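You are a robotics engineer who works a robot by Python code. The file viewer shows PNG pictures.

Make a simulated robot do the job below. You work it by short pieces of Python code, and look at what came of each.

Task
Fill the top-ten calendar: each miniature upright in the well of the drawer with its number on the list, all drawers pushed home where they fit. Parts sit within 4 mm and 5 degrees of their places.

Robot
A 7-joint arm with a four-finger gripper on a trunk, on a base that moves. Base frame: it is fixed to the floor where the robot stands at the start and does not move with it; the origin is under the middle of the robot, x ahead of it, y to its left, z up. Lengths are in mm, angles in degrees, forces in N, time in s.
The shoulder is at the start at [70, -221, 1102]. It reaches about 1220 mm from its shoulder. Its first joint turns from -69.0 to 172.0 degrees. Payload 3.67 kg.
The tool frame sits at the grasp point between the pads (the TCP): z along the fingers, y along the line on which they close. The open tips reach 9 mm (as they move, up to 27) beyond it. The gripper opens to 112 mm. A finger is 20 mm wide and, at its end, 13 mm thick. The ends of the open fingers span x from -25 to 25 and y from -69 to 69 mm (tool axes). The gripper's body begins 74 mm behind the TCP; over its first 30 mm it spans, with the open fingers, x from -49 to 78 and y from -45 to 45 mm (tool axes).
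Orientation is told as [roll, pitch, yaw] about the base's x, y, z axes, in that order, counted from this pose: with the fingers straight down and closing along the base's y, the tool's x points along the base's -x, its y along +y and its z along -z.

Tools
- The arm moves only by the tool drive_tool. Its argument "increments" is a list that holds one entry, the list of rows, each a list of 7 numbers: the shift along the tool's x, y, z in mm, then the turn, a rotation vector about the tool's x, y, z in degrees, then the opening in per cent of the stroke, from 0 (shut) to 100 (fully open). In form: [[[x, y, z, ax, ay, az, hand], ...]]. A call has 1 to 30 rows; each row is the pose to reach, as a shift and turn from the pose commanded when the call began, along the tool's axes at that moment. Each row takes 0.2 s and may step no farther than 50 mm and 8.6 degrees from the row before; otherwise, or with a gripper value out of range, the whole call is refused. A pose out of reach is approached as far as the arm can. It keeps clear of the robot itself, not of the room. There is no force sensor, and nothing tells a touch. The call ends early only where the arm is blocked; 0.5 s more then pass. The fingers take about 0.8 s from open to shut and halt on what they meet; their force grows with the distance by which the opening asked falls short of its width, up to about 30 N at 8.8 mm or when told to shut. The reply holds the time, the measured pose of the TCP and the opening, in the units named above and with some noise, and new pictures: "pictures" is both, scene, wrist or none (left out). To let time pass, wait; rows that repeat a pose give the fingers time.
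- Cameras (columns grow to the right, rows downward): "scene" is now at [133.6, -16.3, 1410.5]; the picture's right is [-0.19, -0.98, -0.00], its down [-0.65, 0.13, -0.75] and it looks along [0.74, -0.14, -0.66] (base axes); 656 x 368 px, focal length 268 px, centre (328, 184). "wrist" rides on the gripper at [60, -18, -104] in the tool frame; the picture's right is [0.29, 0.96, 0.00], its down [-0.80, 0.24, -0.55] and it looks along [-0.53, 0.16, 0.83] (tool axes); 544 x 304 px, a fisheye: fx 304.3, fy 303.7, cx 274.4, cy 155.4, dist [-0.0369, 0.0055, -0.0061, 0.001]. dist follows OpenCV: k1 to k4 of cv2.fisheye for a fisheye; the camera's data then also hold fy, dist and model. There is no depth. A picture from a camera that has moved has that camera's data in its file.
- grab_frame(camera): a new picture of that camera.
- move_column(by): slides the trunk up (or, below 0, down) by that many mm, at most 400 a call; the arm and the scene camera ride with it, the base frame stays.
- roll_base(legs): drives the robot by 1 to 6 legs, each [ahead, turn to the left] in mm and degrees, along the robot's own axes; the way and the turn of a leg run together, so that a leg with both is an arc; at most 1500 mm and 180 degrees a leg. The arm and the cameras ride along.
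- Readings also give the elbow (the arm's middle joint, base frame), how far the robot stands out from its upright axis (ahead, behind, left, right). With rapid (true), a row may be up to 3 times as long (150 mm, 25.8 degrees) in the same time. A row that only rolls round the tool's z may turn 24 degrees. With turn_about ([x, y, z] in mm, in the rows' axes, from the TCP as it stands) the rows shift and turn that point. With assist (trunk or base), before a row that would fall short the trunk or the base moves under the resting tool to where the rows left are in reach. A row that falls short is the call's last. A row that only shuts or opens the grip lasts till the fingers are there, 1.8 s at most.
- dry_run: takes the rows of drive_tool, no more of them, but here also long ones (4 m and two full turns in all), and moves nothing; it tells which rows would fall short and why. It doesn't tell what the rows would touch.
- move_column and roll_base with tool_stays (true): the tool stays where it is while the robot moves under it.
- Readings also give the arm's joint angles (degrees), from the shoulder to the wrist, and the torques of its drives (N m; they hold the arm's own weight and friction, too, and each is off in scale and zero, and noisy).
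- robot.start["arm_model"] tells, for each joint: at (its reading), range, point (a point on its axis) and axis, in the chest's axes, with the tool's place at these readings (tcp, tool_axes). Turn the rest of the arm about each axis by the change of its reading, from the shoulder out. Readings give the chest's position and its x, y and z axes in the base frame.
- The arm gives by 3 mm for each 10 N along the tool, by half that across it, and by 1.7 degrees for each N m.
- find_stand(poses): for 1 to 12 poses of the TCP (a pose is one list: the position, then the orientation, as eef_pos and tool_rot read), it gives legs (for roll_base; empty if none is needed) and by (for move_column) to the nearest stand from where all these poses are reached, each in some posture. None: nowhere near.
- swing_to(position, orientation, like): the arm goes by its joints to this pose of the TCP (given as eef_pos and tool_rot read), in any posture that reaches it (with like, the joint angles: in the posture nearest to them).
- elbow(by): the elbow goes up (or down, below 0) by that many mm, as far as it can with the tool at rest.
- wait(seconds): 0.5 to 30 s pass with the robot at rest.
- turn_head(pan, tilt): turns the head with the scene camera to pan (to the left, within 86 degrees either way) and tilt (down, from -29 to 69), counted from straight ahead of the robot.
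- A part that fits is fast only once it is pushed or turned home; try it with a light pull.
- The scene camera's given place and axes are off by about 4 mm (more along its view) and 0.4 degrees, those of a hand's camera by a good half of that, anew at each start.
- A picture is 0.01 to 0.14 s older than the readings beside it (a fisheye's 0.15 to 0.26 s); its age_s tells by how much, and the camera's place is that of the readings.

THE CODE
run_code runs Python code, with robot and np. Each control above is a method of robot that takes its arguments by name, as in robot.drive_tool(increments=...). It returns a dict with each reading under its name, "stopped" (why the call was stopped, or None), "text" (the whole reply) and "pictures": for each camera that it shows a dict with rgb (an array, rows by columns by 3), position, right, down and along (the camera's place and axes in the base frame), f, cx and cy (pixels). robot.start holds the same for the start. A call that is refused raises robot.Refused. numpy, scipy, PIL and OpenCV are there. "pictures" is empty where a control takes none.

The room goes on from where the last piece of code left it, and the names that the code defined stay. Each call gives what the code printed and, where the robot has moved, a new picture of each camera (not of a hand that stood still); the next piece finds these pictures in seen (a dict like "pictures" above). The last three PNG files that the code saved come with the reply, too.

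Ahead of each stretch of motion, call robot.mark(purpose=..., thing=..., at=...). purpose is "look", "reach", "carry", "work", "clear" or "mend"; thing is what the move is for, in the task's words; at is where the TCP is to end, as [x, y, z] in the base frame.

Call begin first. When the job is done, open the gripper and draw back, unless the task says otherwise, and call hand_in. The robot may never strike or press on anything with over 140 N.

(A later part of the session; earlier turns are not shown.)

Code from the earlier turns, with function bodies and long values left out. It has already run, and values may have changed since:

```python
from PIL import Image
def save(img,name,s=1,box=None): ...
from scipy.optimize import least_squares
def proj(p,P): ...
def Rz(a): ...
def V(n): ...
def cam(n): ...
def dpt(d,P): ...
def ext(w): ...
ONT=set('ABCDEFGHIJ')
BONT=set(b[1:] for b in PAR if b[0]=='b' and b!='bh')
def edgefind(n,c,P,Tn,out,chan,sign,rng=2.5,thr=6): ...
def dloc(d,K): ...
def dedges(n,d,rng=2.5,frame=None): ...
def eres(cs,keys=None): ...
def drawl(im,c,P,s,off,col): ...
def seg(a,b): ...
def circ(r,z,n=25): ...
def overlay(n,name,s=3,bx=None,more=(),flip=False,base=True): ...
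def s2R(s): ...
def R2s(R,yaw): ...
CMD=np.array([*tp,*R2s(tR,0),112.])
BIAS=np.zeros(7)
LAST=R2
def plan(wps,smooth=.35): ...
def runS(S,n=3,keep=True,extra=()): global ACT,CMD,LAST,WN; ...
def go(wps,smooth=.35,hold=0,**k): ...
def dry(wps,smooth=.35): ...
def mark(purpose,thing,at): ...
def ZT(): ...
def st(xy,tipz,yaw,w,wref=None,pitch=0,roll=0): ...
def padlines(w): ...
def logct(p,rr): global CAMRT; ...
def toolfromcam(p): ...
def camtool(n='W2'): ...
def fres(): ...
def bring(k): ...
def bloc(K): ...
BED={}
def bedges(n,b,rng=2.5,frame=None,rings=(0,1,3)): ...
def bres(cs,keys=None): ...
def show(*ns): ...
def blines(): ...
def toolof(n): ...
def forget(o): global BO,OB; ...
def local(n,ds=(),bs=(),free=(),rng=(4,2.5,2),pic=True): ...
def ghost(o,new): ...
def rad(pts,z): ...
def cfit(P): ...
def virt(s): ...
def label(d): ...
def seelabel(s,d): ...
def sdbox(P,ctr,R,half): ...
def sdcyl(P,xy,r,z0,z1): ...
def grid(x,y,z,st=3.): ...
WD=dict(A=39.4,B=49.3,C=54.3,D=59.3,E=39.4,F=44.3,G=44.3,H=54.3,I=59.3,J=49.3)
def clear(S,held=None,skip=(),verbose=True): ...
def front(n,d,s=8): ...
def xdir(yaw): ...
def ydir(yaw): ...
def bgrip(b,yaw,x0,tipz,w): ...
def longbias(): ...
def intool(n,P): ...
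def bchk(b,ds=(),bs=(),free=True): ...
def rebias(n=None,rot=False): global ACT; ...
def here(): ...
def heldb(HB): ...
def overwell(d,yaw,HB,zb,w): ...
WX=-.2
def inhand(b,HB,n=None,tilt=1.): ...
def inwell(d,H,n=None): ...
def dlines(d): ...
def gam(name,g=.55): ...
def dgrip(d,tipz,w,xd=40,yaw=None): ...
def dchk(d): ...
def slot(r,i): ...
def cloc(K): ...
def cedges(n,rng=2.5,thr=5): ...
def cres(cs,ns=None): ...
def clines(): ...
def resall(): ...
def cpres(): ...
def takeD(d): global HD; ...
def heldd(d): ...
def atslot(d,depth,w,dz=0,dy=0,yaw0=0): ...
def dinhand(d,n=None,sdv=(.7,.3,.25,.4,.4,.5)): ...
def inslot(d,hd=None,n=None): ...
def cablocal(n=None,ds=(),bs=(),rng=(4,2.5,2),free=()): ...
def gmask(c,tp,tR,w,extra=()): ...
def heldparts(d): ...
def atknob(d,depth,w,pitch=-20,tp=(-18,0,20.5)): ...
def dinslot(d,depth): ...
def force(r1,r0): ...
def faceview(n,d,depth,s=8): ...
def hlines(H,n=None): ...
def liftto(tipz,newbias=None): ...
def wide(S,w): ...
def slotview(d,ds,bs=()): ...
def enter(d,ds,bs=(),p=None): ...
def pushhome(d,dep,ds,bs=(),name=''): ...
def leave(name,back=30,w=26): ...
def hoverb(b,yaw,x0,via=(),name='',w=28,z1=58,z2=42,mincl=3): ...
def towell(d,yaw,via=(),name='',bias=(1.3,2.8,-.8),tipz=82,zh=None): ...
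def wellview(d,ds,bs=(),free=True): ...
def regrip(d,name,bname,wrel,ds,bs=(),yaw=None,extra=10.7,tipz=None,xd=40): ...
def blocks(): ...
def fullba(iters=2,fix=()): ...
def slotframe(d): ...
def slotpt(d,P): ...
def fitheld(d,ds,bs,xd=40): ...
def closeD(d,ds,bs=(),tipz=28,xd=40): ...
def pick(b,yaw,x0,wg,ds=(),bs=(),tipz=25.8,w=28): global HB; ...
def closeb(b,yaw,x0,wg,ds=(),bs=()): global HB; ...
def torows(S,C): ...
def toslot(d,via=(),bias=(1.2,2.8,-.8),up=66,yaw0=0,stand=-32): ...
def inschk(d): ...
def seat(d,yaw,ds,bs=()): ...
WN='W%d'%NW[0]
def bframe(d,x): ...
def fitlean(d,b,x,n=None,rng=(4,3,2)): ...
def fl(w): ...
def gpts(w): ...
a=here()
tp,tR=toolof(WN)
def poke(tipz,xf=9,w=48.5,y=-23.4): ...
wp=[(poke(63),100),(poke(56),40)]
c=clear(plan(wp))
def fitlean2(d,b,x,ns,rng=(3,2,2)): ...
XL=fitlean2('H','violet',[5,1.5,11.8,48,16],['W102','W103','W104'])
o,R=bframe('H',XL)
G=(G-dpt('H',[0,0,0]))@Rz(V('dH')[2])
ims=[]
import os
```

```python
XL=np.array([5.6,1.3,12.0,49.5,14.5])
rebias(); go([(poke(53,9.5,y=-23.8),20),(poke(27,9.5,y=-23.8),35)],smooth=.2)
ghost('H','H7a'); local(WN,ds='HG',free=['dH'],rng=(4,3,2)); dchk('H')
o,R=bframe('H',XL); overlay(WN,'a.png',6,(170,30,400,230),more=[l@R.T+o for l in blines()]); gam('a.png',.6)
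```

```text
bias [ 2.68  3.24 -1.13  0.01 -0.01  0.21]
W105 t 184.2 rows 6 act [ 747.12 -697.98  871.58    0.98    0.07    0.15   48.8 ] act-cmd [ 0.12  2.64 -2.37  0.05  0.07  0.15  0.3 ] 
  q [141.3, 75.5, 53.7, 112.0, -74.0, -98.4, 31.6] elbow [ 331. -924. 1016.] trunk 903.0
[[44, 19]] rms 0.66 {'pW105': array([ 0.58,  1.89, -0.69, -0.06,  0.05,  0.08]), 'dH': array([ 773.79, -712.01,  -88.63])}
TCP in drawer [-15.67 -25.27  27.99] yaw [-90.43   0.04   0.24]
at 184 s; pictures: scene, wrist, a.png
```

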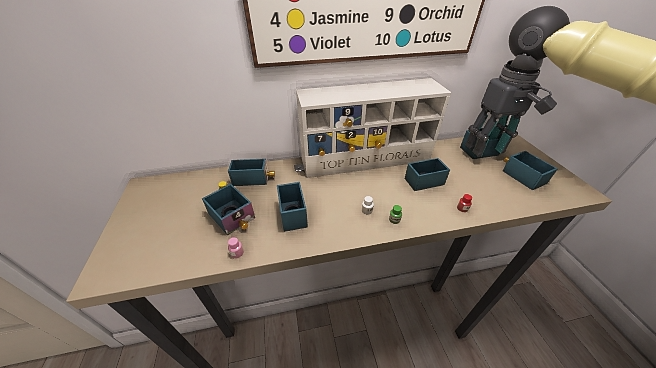

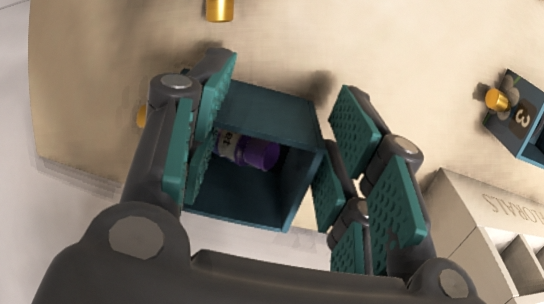

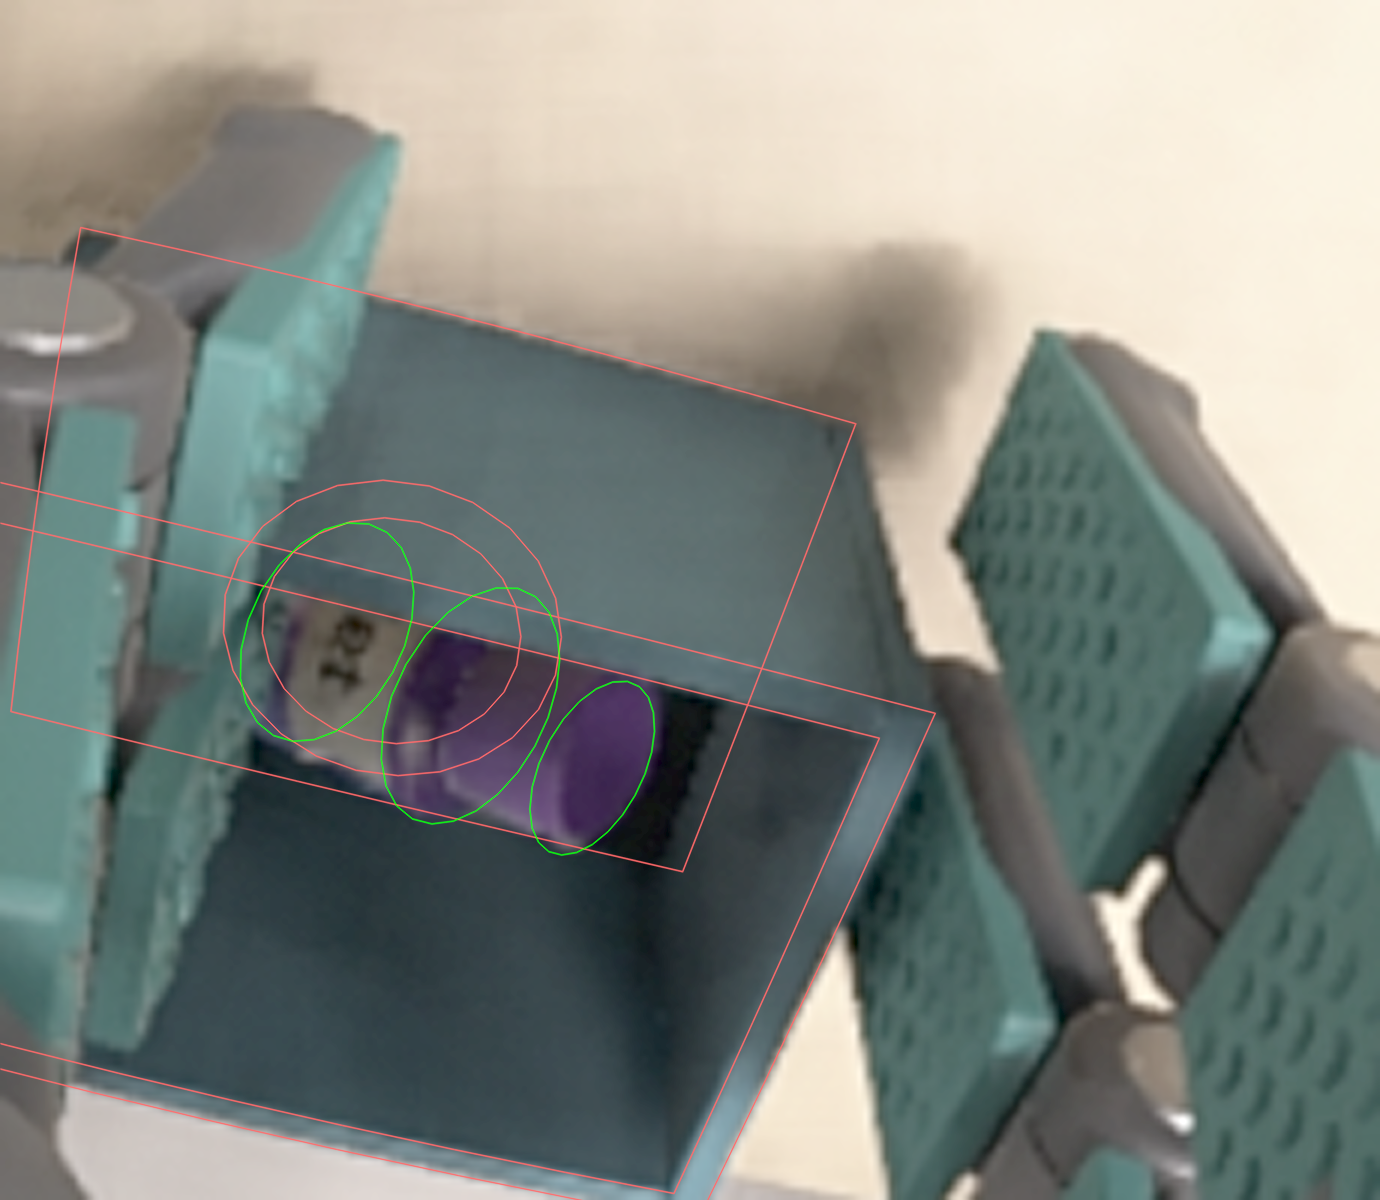

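```python
rebias(); r0=LAST; go([(poke(25.5,9.9,y=-23.4),10),(poke(18.5,9.9,y=-23.4),12)],smooth=.2)
print('force',force(LAST,r0))
ghost('H','H8a'); local(WN,ds='HG',free=['dH'],rng=(4,3,2)); dchk('H')
o,R=bframe('H',XL); overlay(WN,'a.png',6,(170,30,400,230),more=[l@R.T+o for l in blines()]); gam('a.png',.6)
```

```text
bias [ 1.15  3.68 -0.68  0.    0.04  0.24]
W106 t 185.7 rows 6 act [ 751.1  -698.26  862.79    1.53    0.11    0.31   48.8 ] act-cmd [ 2.2   3.64 -2.21  0.26  0.11  0.31  0.3 ] 
  q [140.8, 75.4, 53.2, 111.9, -74.4, -97.5, 30.9] elbow [ 331. -923. 1012.] trunk 902.9
force [ 0.   0.  -0.1]
[[38, 8]] rms 0.46 {'pW106': array([-0.13,  0.52, -0.18,  0.  , -0.01,  0.02]), 'dH': array([ 774.16, -711.44,  -88.63])}
TCP in drawer [-13.68 -22.38  17.95] yaw [-89.86   0.11   0.32]
at 186 s; pictures: scene, wrist, a.png
```

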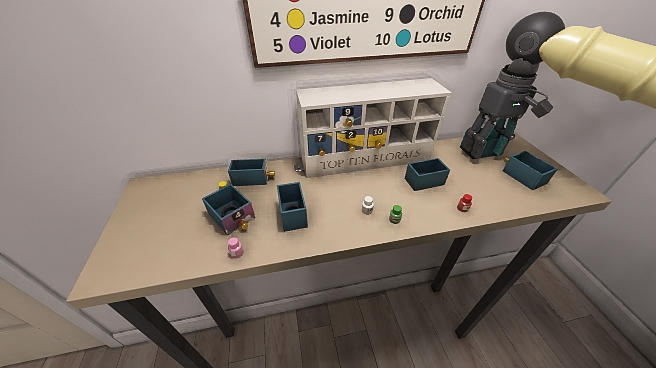

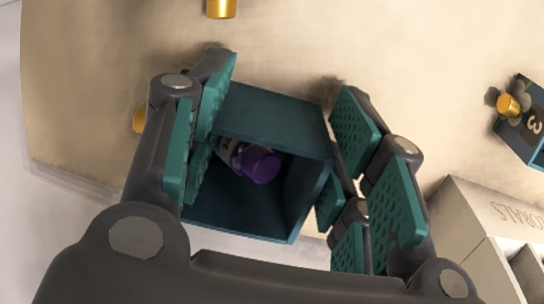

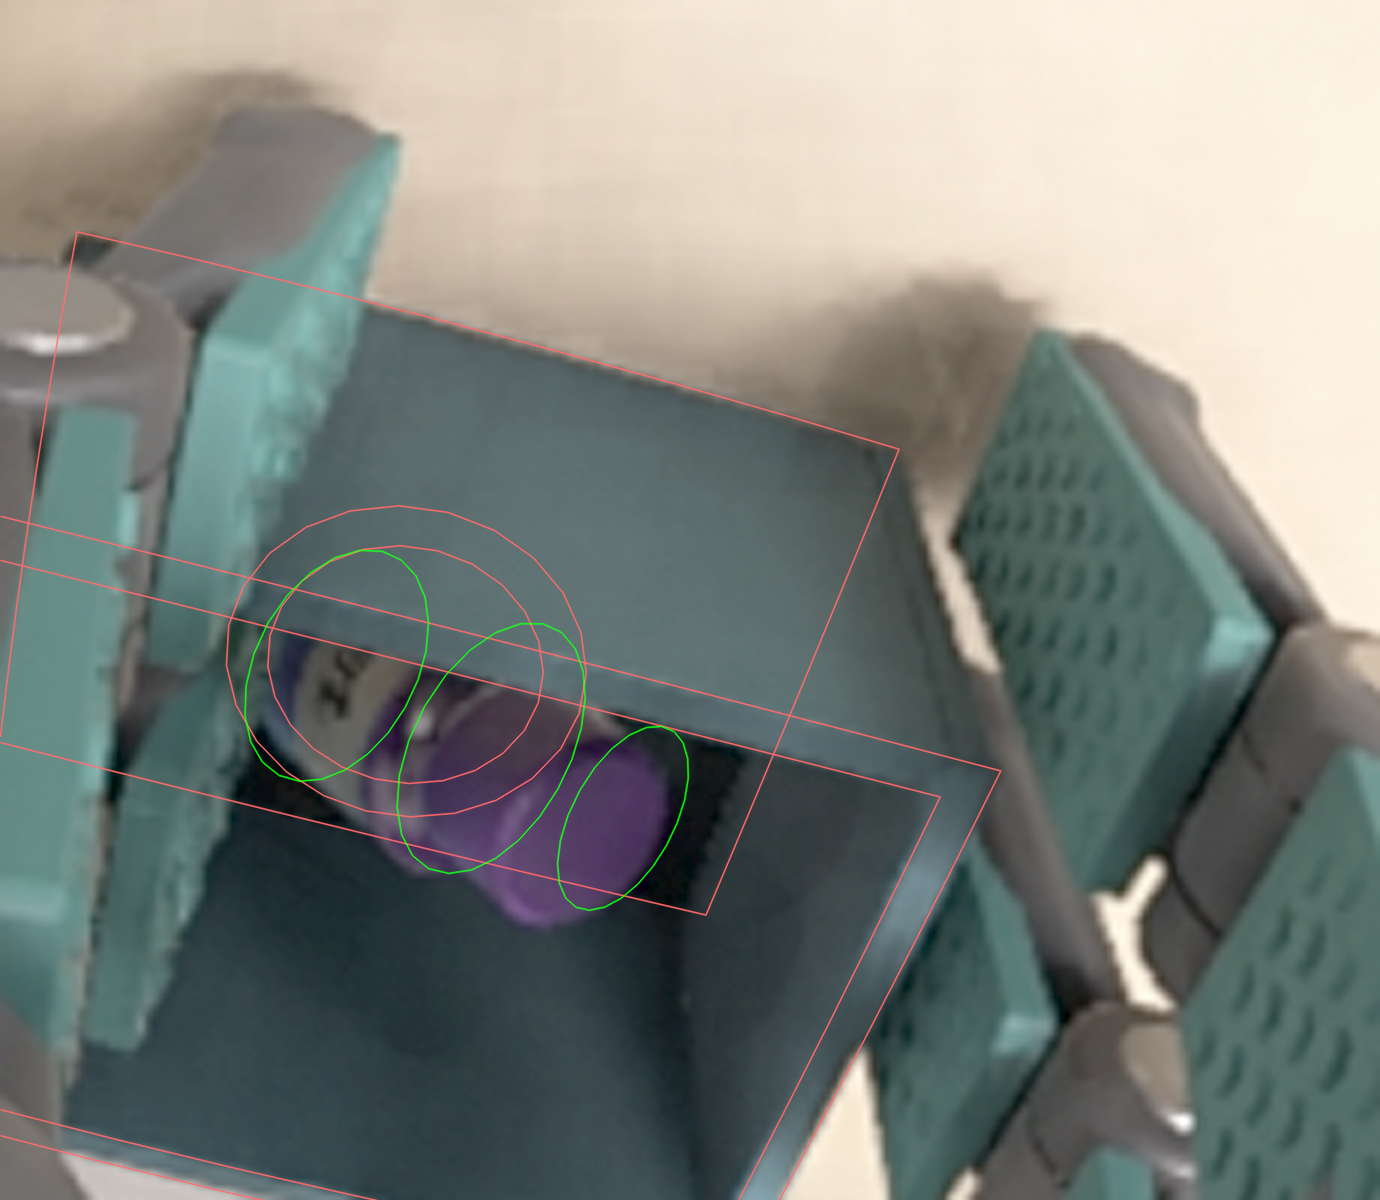

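```python
rebias(); go([(poke(13.6,9.9,y=-23.0),10)],smooth=.2)
print('force',force(LAST,r0))
ghost('H','H9a'); local(WN,ds='HG',free=['dH'],rng=(4,3,2)); dchk('H')
overlay(WN,'a.png',6,(170,30,400,230),more=[dpt('H',l+[WX,0,3.3]) for l in blines()]); gam('a.png',.6)
```

```text
bias [ 2.56  3.61 -1.78  0.25  0.11  0.32]
W107 t 186.7 rows 3 act [ 752.19 -697.95  861.87    1.44   -0.03    0.12   48.8 ] act-cmd [ 3.92  3.3   0.67  0.17 -0.03  0.12  0.3 ] 
  q [140.6, 75.5, 53.0, 112.1, -74.6, -97.3, 31.0] elbow [ 330. -926. 1009.] trunk 903.0
force [-0.3  0.9 -0.4]
[[41, 5]] rms 0.54 {'pW107': array([ 0.22, -1.04,  0.72,  0.07,  0.03, -0.01]), 'dH': array([ 774.72, -711.21,  -88.62])}
TCP in drawer [-13.89 -22.85  15.35] yaw [-89.91   0.04   0.12]
at 187 s; pictures: scene, wrist, a.png
```

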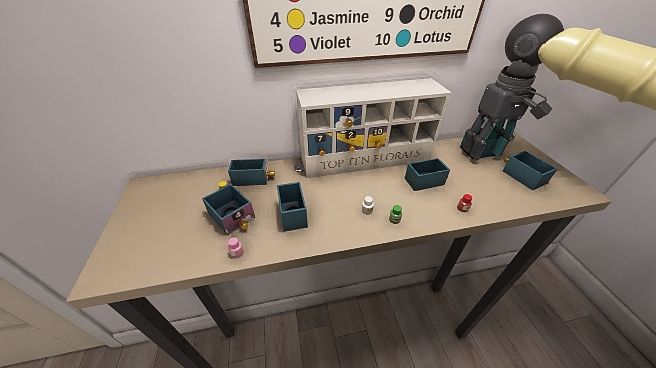

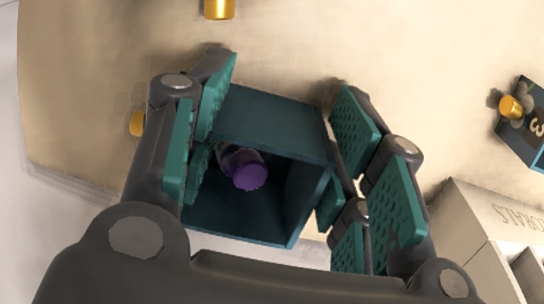

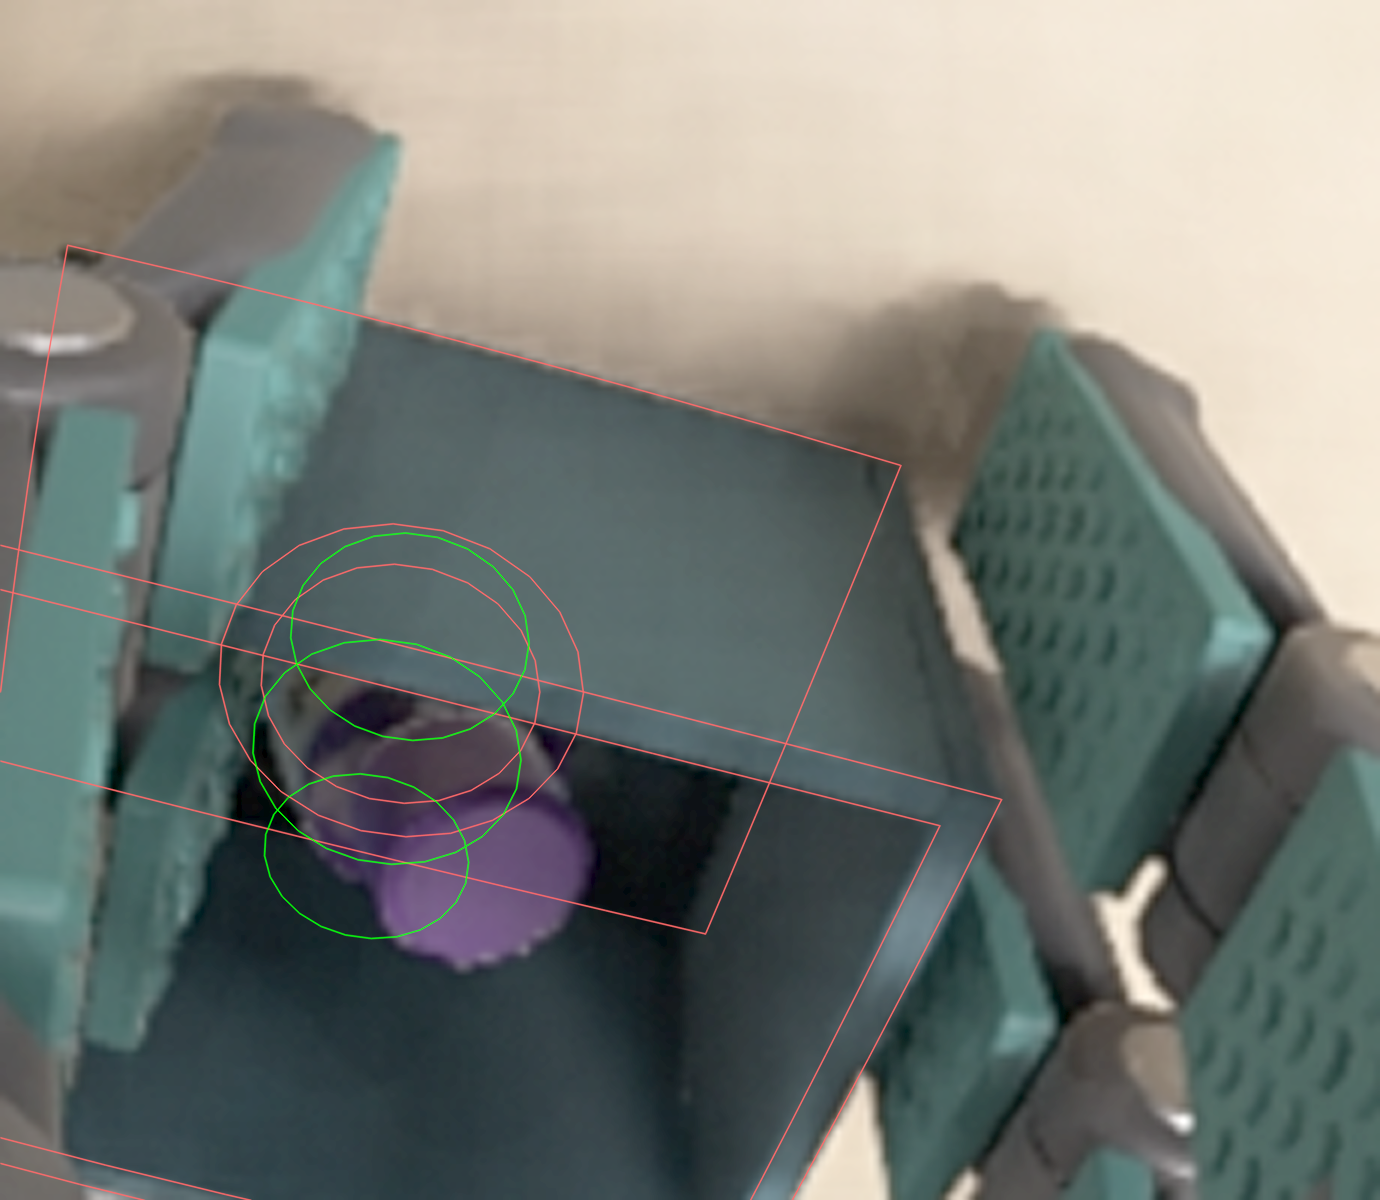

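```python
print(fitlean('H','violet',[1.5,.3,7.5,21,10]))
rebias(); a=here(); a[2]-=2.8; a[0]-=.6; go([(a,8)],smooth=.2)
print('force',force(LAST,r0))
ghost('H','H10a'); local(WN,ds='HG',free=['dH'],rng=(4,3,2)); dchk('H')
overlay(WN,'a.png',6,(170,30,400,230),more=[dpt('H',l+[WX,0,3.3]) for l in blines()]); gam('a.png',.6)
```

```text
25 [ 2.47  0.98  7.33 21.7  14.08] 0.5830264589713652
[ 2.47  0.98  7.33 21.7  14.08]
bias [ 3.27  3.37 -0.58  0.2   0.04  0.12]
W108 t 187.6 rows 3 act [ 750.35 -699.    859.85    1.53   -0.34   -0.04   48.8 ] act-cmd [ 2.68  2.25  1.45  0.25 -0.34 -0.04  0.3 ] 
  q [140.7, 75.7, 53.0, 112.4, -75.0, -97.2, 31.0] elbow [ 329. -924. 1010.] trunk 903.0
force [-2.4  0.6 -7.1]
[[41, 4]] rms 0.79 {'pW108': array([ 0.  , -0.07,  0.1 ,  0.03,  0.  ,  0.  ]), 'dH': array([ 774.04, -712.57,  -88.38])}
TCP in drawer [-14.23 -23.35  14.43] yaw [-90.09  -0.31  -0.04]
at 188 s; pictures: scene, wrist, a.png
```

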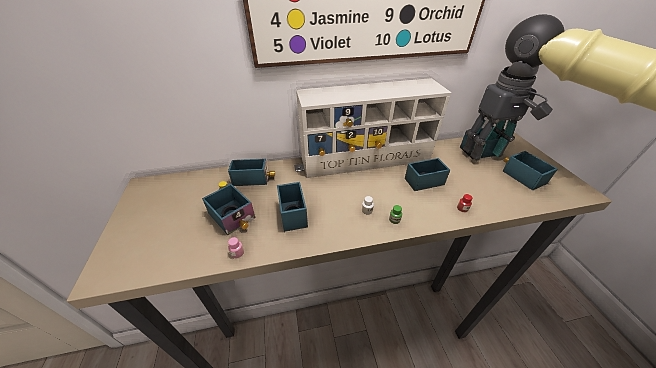

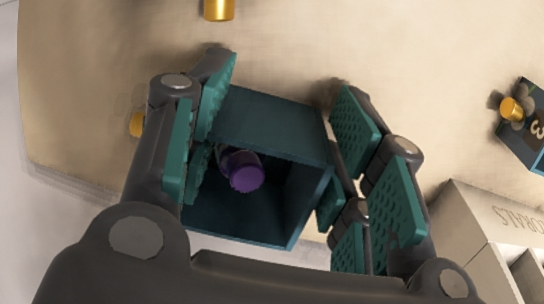

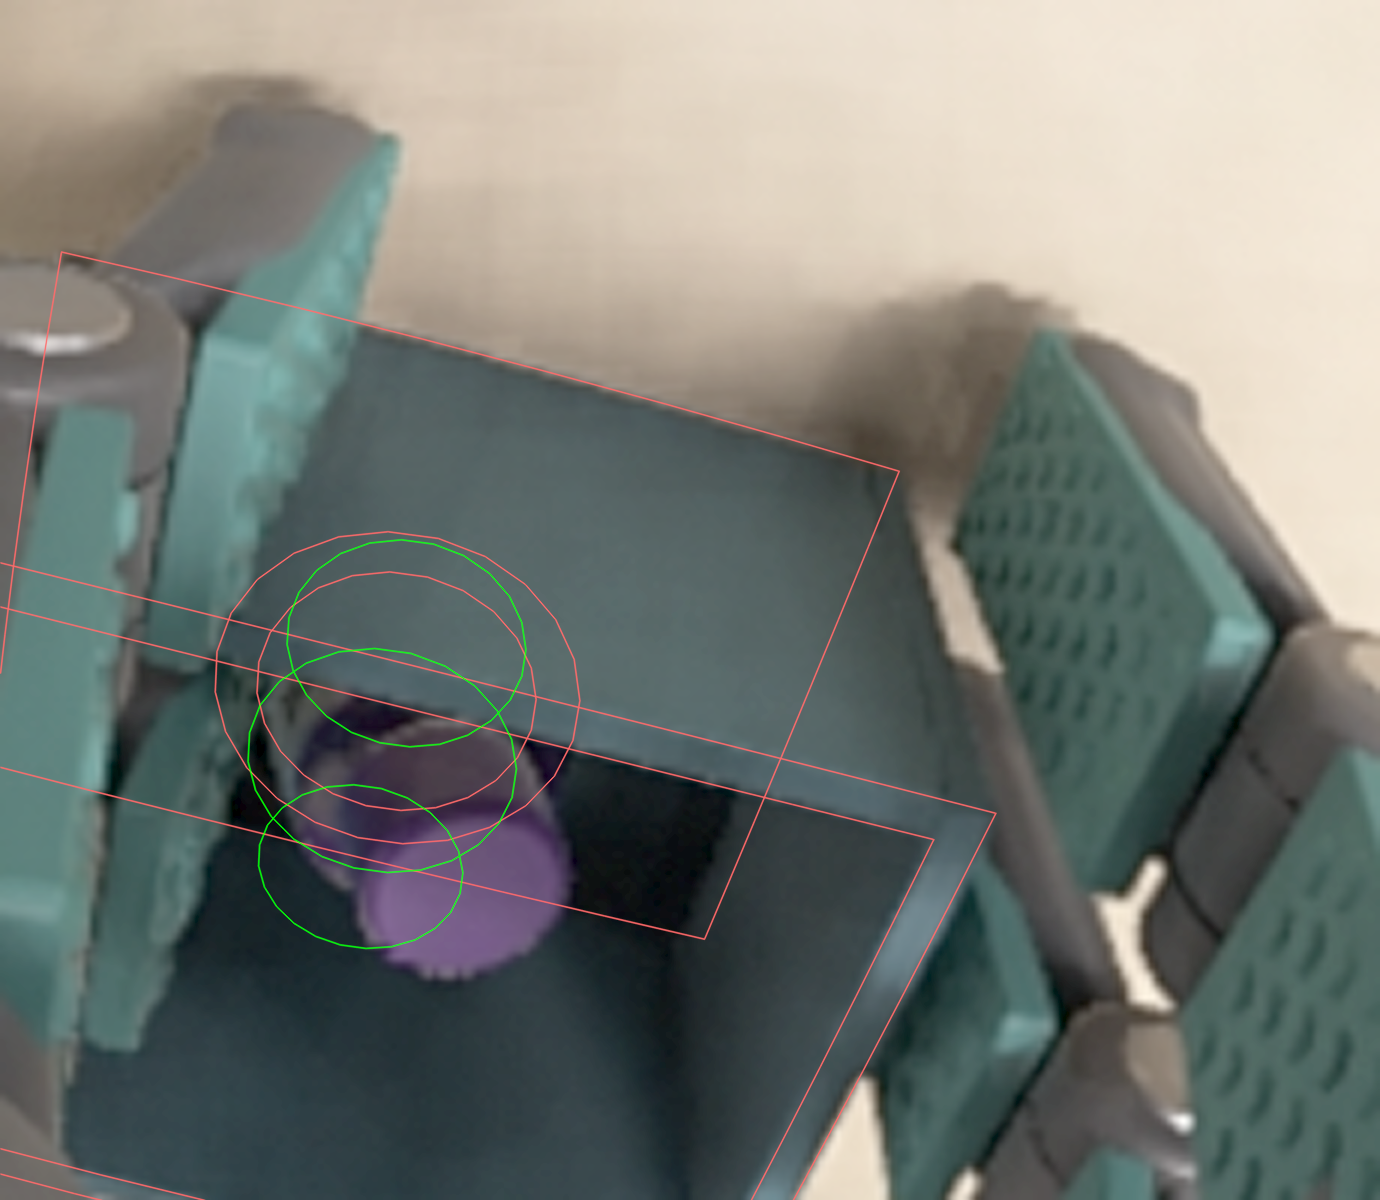

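```python
s=CMD.copy(); s[2]+=2.3; s[6]+=4; runS(np.array([s,s]))
print('force',force(LAST,r0))
ghost('H','H11a'); local(WN,ds='HG',free=['dH'],rng=(4,3,2)); dchk('H')
overlay(WN,'a.png',6,(170,30,400,230),more=[dpt('H',l+[WX,0,3.3]) for l in blines()]); gam('a.png',.6)
```

```text
W109 t 188.3 rows 2 act [ 749.61 -698.41  859.8     1.59    0.      0.02   52.8 ] act-cmd [ 1.94  2.84 -0.9   0.32  0.    0.02  0.3 ] 
  q [140.8, 75.6, 52.9, 112.4, -74.8, -97.4, 30.9] elbow [ 331. -921. 1008.] trunk 902.9
force [-1.1 -0.3 -1.6]
[[43, 5]] rms 0.7 {'pW109': array([ 0.16, -0.19,  0.13,  0.03,  0.01,  0.  ]), 'dH': array([ 774.02, -712.18,  -88.54])}
TCP in drawer [-14.53 -24.24  14.29] yaw [-89.86   0.03   0.02]
at 188 s; pictures: scene, wrist, a.png
```

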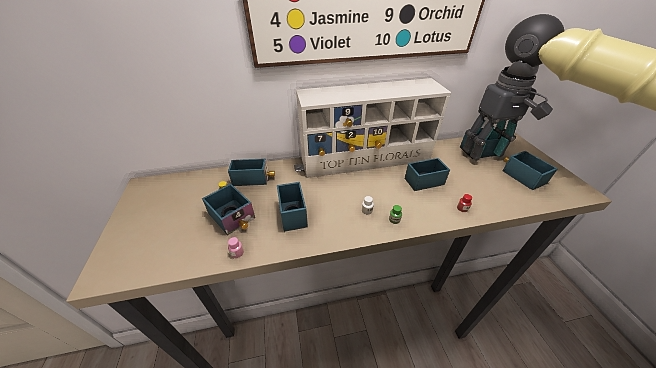

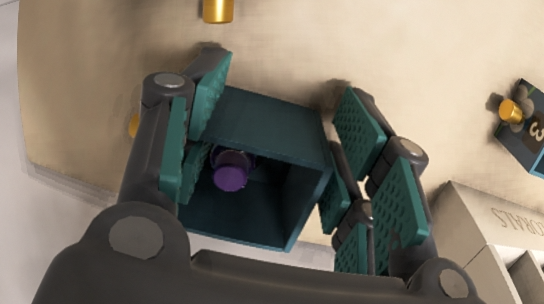

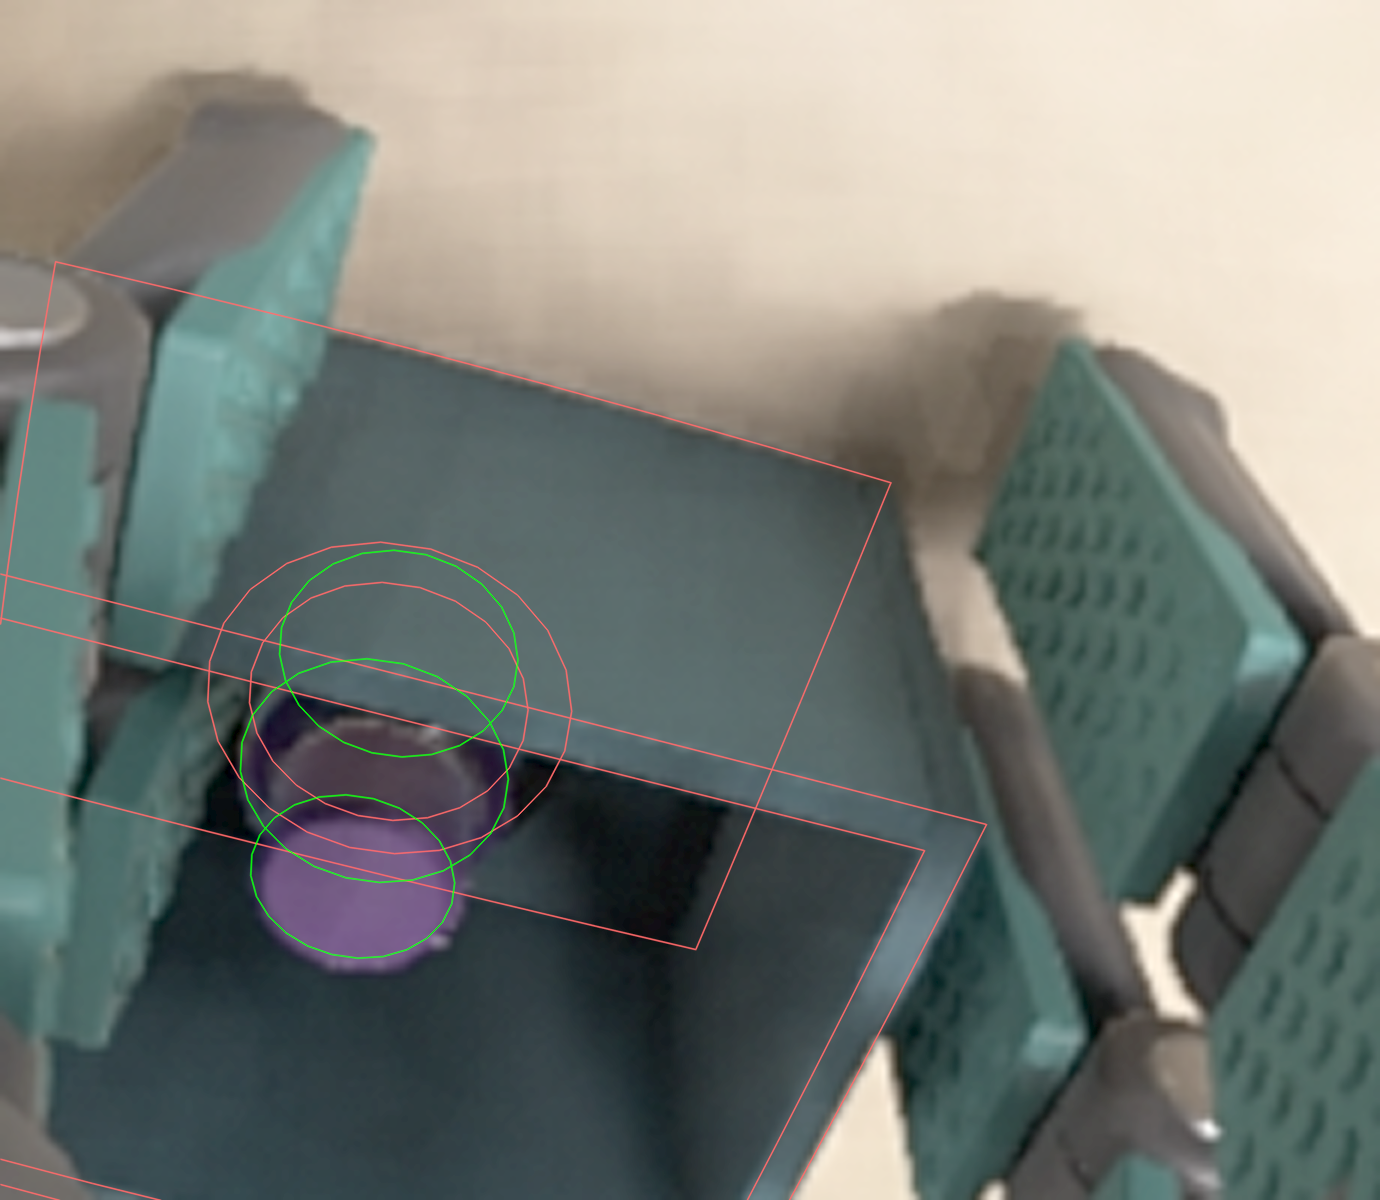

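```python
rebias(); h=V('sH')[1]; a=here(); a[6]=CMD[6]; a[2]=ZT()+h+10+ext(53); a[0]-=.8; w=WD['H']+10.7
m=dgrip('H',h+11,w,40,92); m[:2]=(m[:2]*.35+a[:2]*.65); m[3]=62
wp=[(a,55),(m,120),(dgrip('H',h+10,w,40,92),120),(dgrip('H',h+3,w,40,92),60)]
c=clear(plan(wp,.25)); c2=clear(dgrip('H',28,w,40,92)-BIAS); dry(wp,.25)
assert c['wall'][0]>8 and c['H'][0]>.5
mark('reach','drawer 5',dgrip('H',28,w,40,92)); go(wp,smooth=.25)
ghost('H','H12a'); local(WN,ds='HJ',free=['dH'],rng=(4,2.5,2)); dchk('H')
overlay(WN,'b.png',3,more=[dpt('H',l+[WX,0,3.3]) for l in blines()]); gam('b.png',.7); save(front(WN,'H'),'c.png')
```

```text
bias [ 1.75  2.98 -1.14  0.33  0.03  0.02]
clearance {'J': (10.1, 0), 'H': (2.0, 0), 'table': (18.3, 0), 'wall': (22.3, 17)}
clearance {'J': (15.7, 0), 'H': (5.2, 0), 'wall': (22.3, 0)}
18 rows
every row is in reach
W110 t 192.4 rows 18 act [ 775.17 -752.55  899.79   91.38   -0.      0.27   65.  ] act-cmd [ 1.88  2.59  0.04  0.02 -0.    0.27  0.  ] 
  q [138.3, 74.9, 57.8, 103.5, -75.2, -102.0, -65.9] elbow [ 339. -922. 1011.] trunk 903.7
[[62, 57]] rms 0.72 {'pW110': array([-0.26, -0.39,  1.39,  0.01, -0.03,  0.01]), 'dH': array([ 773.82, -711.06,  -88.46])}
TCP in drawer [41.    0.42 53.13] yaw [-0.19  0.    0.25]
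at 192 s; pictures: scene, wrist, b.png, c.png
```

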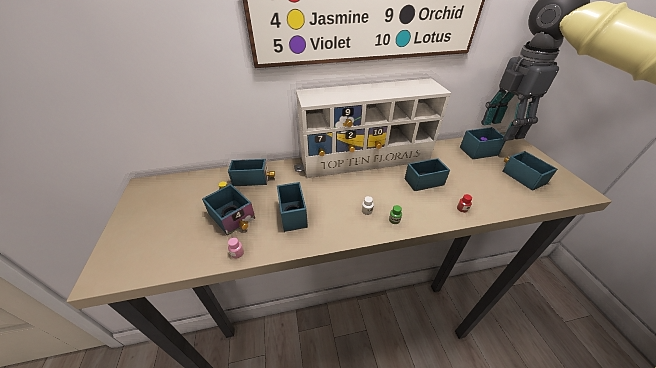

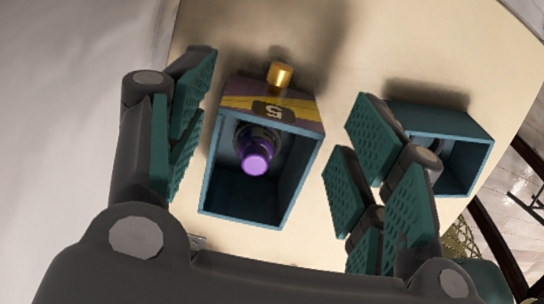

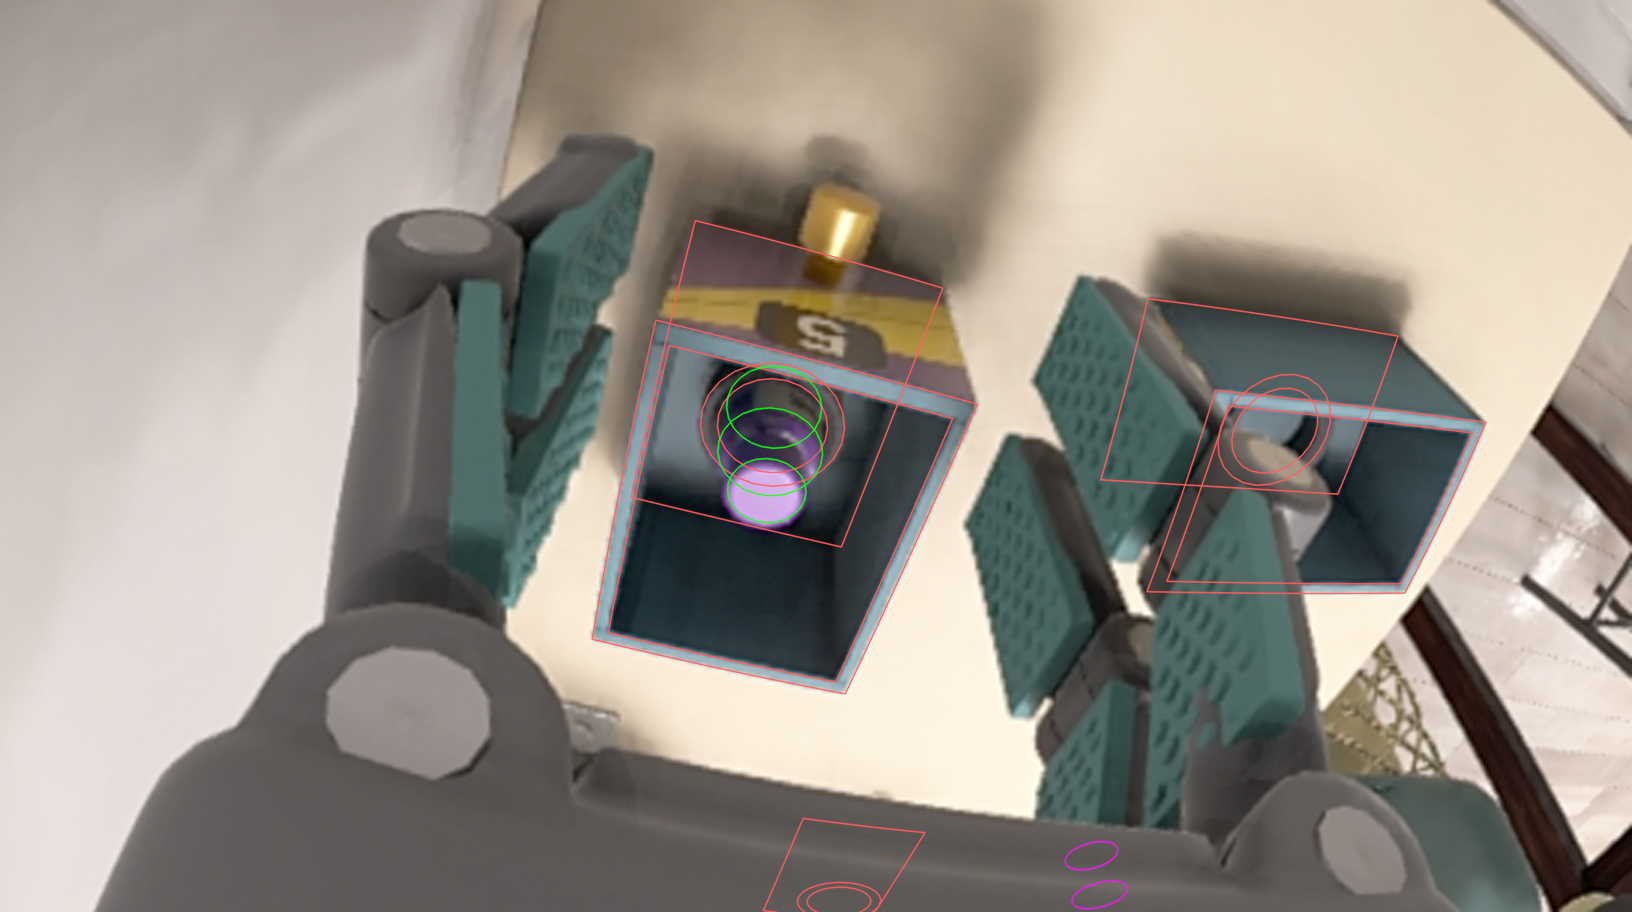

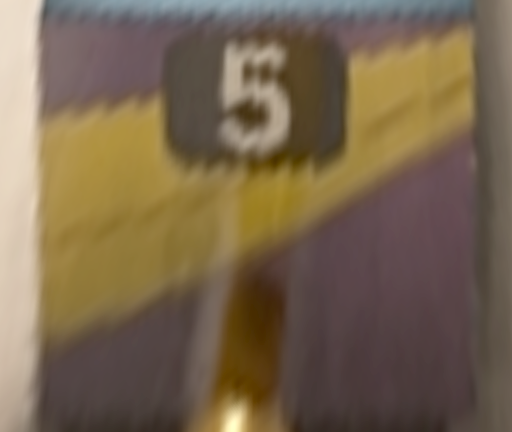

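```python
closeD('H','J',tipz=28)
via=[(np.array([675,-650,ZT()+28+68+ext(55),52,0,0,WD['H']-8.5]),200)]
wp=toslot('H',via=via)
```

```text
bias [ 2.05  3.1  -1.35 -0.01  0.    0.25]
W111 t 194.2 rows 6 act [ 773.05 -751.97  873.22   91.26   -0.01    0.33   55.1 ] act-cmd [ 0.2   2.18 -1.4  -0.18 -0.01  0.33  9.3 ] 
  q [136.1, 76.0, 58.4, 104.9, -76.5, -100.6, -65.4] elbow [ 336. -924. 1000.] trunk 901.5
[[58]] rms 1.33 {'pW111': array([-0.55,  0.5 ,  0.67, -0.02, -0.05,  0.01])}
[[36, 55]] rms 0.54 {'pW111': array([-0.71,  0.49,  0.5 , -0.03, -0.07, -0.01]), 'dH': array([ 772.61, -711.04,  -89.16])}
TCP in drawer [39.98  0.45 27.83] yaw [ 0.39 -0.05  0.28]
HD [-39.93  -0.09  53.62] [0.28 0.05 0.39]
bias [ 0.79  3.14 -1.51 -0.21 -0.05  0.28]
clearance {'J': (23.3, 0), 'table': (8.6, 0), 'cab': (4.5, 18), 'G': (18.2, 18), 'knobA': (22.5, 16)}
19 rows
every row is in reach
at 194 s; pictures: scene, wrist, c.png
```

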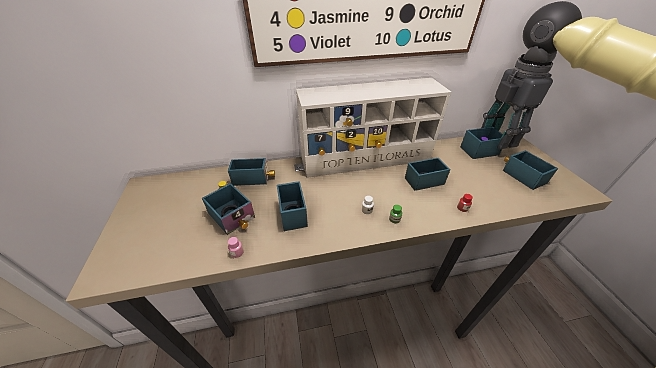

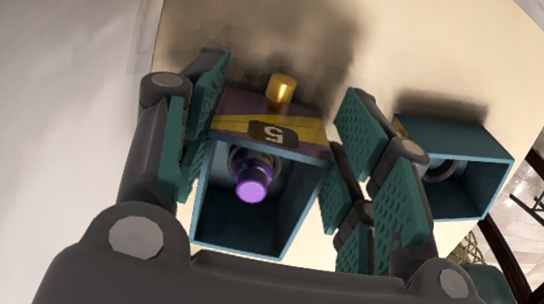

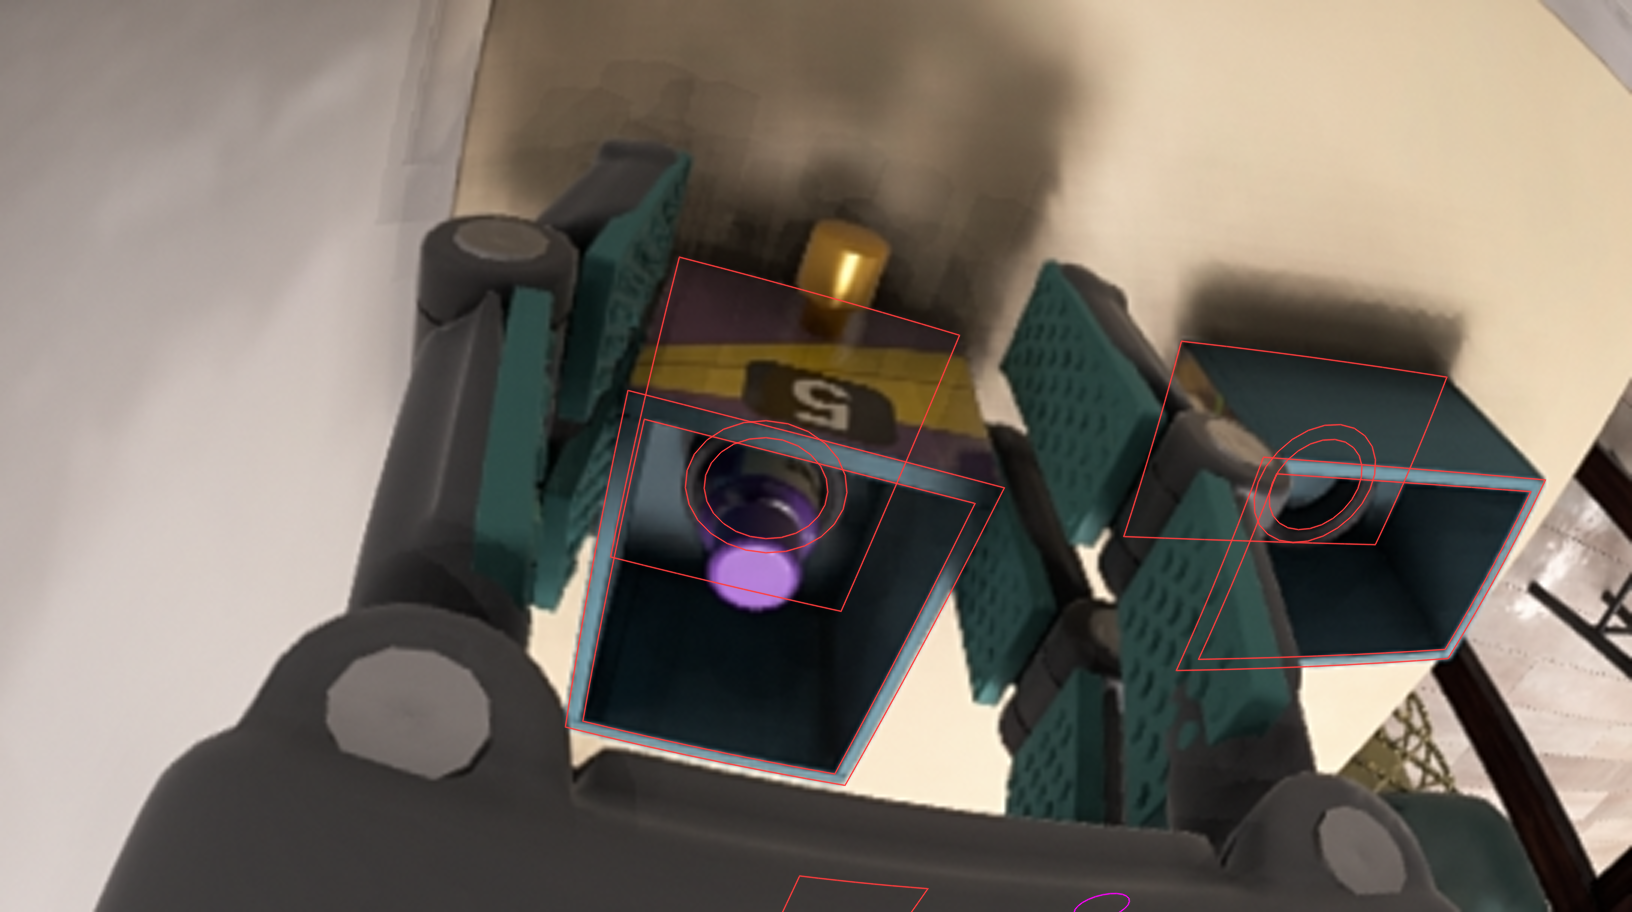

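```python
mark('carry','drawer 5 to its slot',atslot('H',48,40)); go(wp,extra=heldparts('H')); hd,ls=dinhand('H'); p=slotview('H','FGJ',['white','green','red'])
```

```text
W112 t 198.3 rows 19 act [ 679.75 -477.93  934.56    0.52    0.13    0.32   55.1 ] act-cmd [1.89 3.31 0.35 0.01 0.19 0.04 9.3 ] 
  q [146.2, 60.1, 58.1, 125.5, -58.2, -90.8, 56.2] elbow [ 389. -863. 1127.] trunk 901.2
drawer in hand 36 [-0.09  0.04  0.06  0.04  0.25 -0.13] rms 0.47
[0, 75, 38, 7, 44, 21, 0] rms 0.57 [ 0.51 -2.27 -0.39  0.11  0.01  0.02] sd [0.15 0.16 0.13 0.04 0.03 0.02]
back of drawer rel. slot (depth,y,z) [-6.46  0.1  -0.6 ] rot [ 0.02  0.3  -0.2 ]
at 198 s; pictures: scene, wrist, a.png
```

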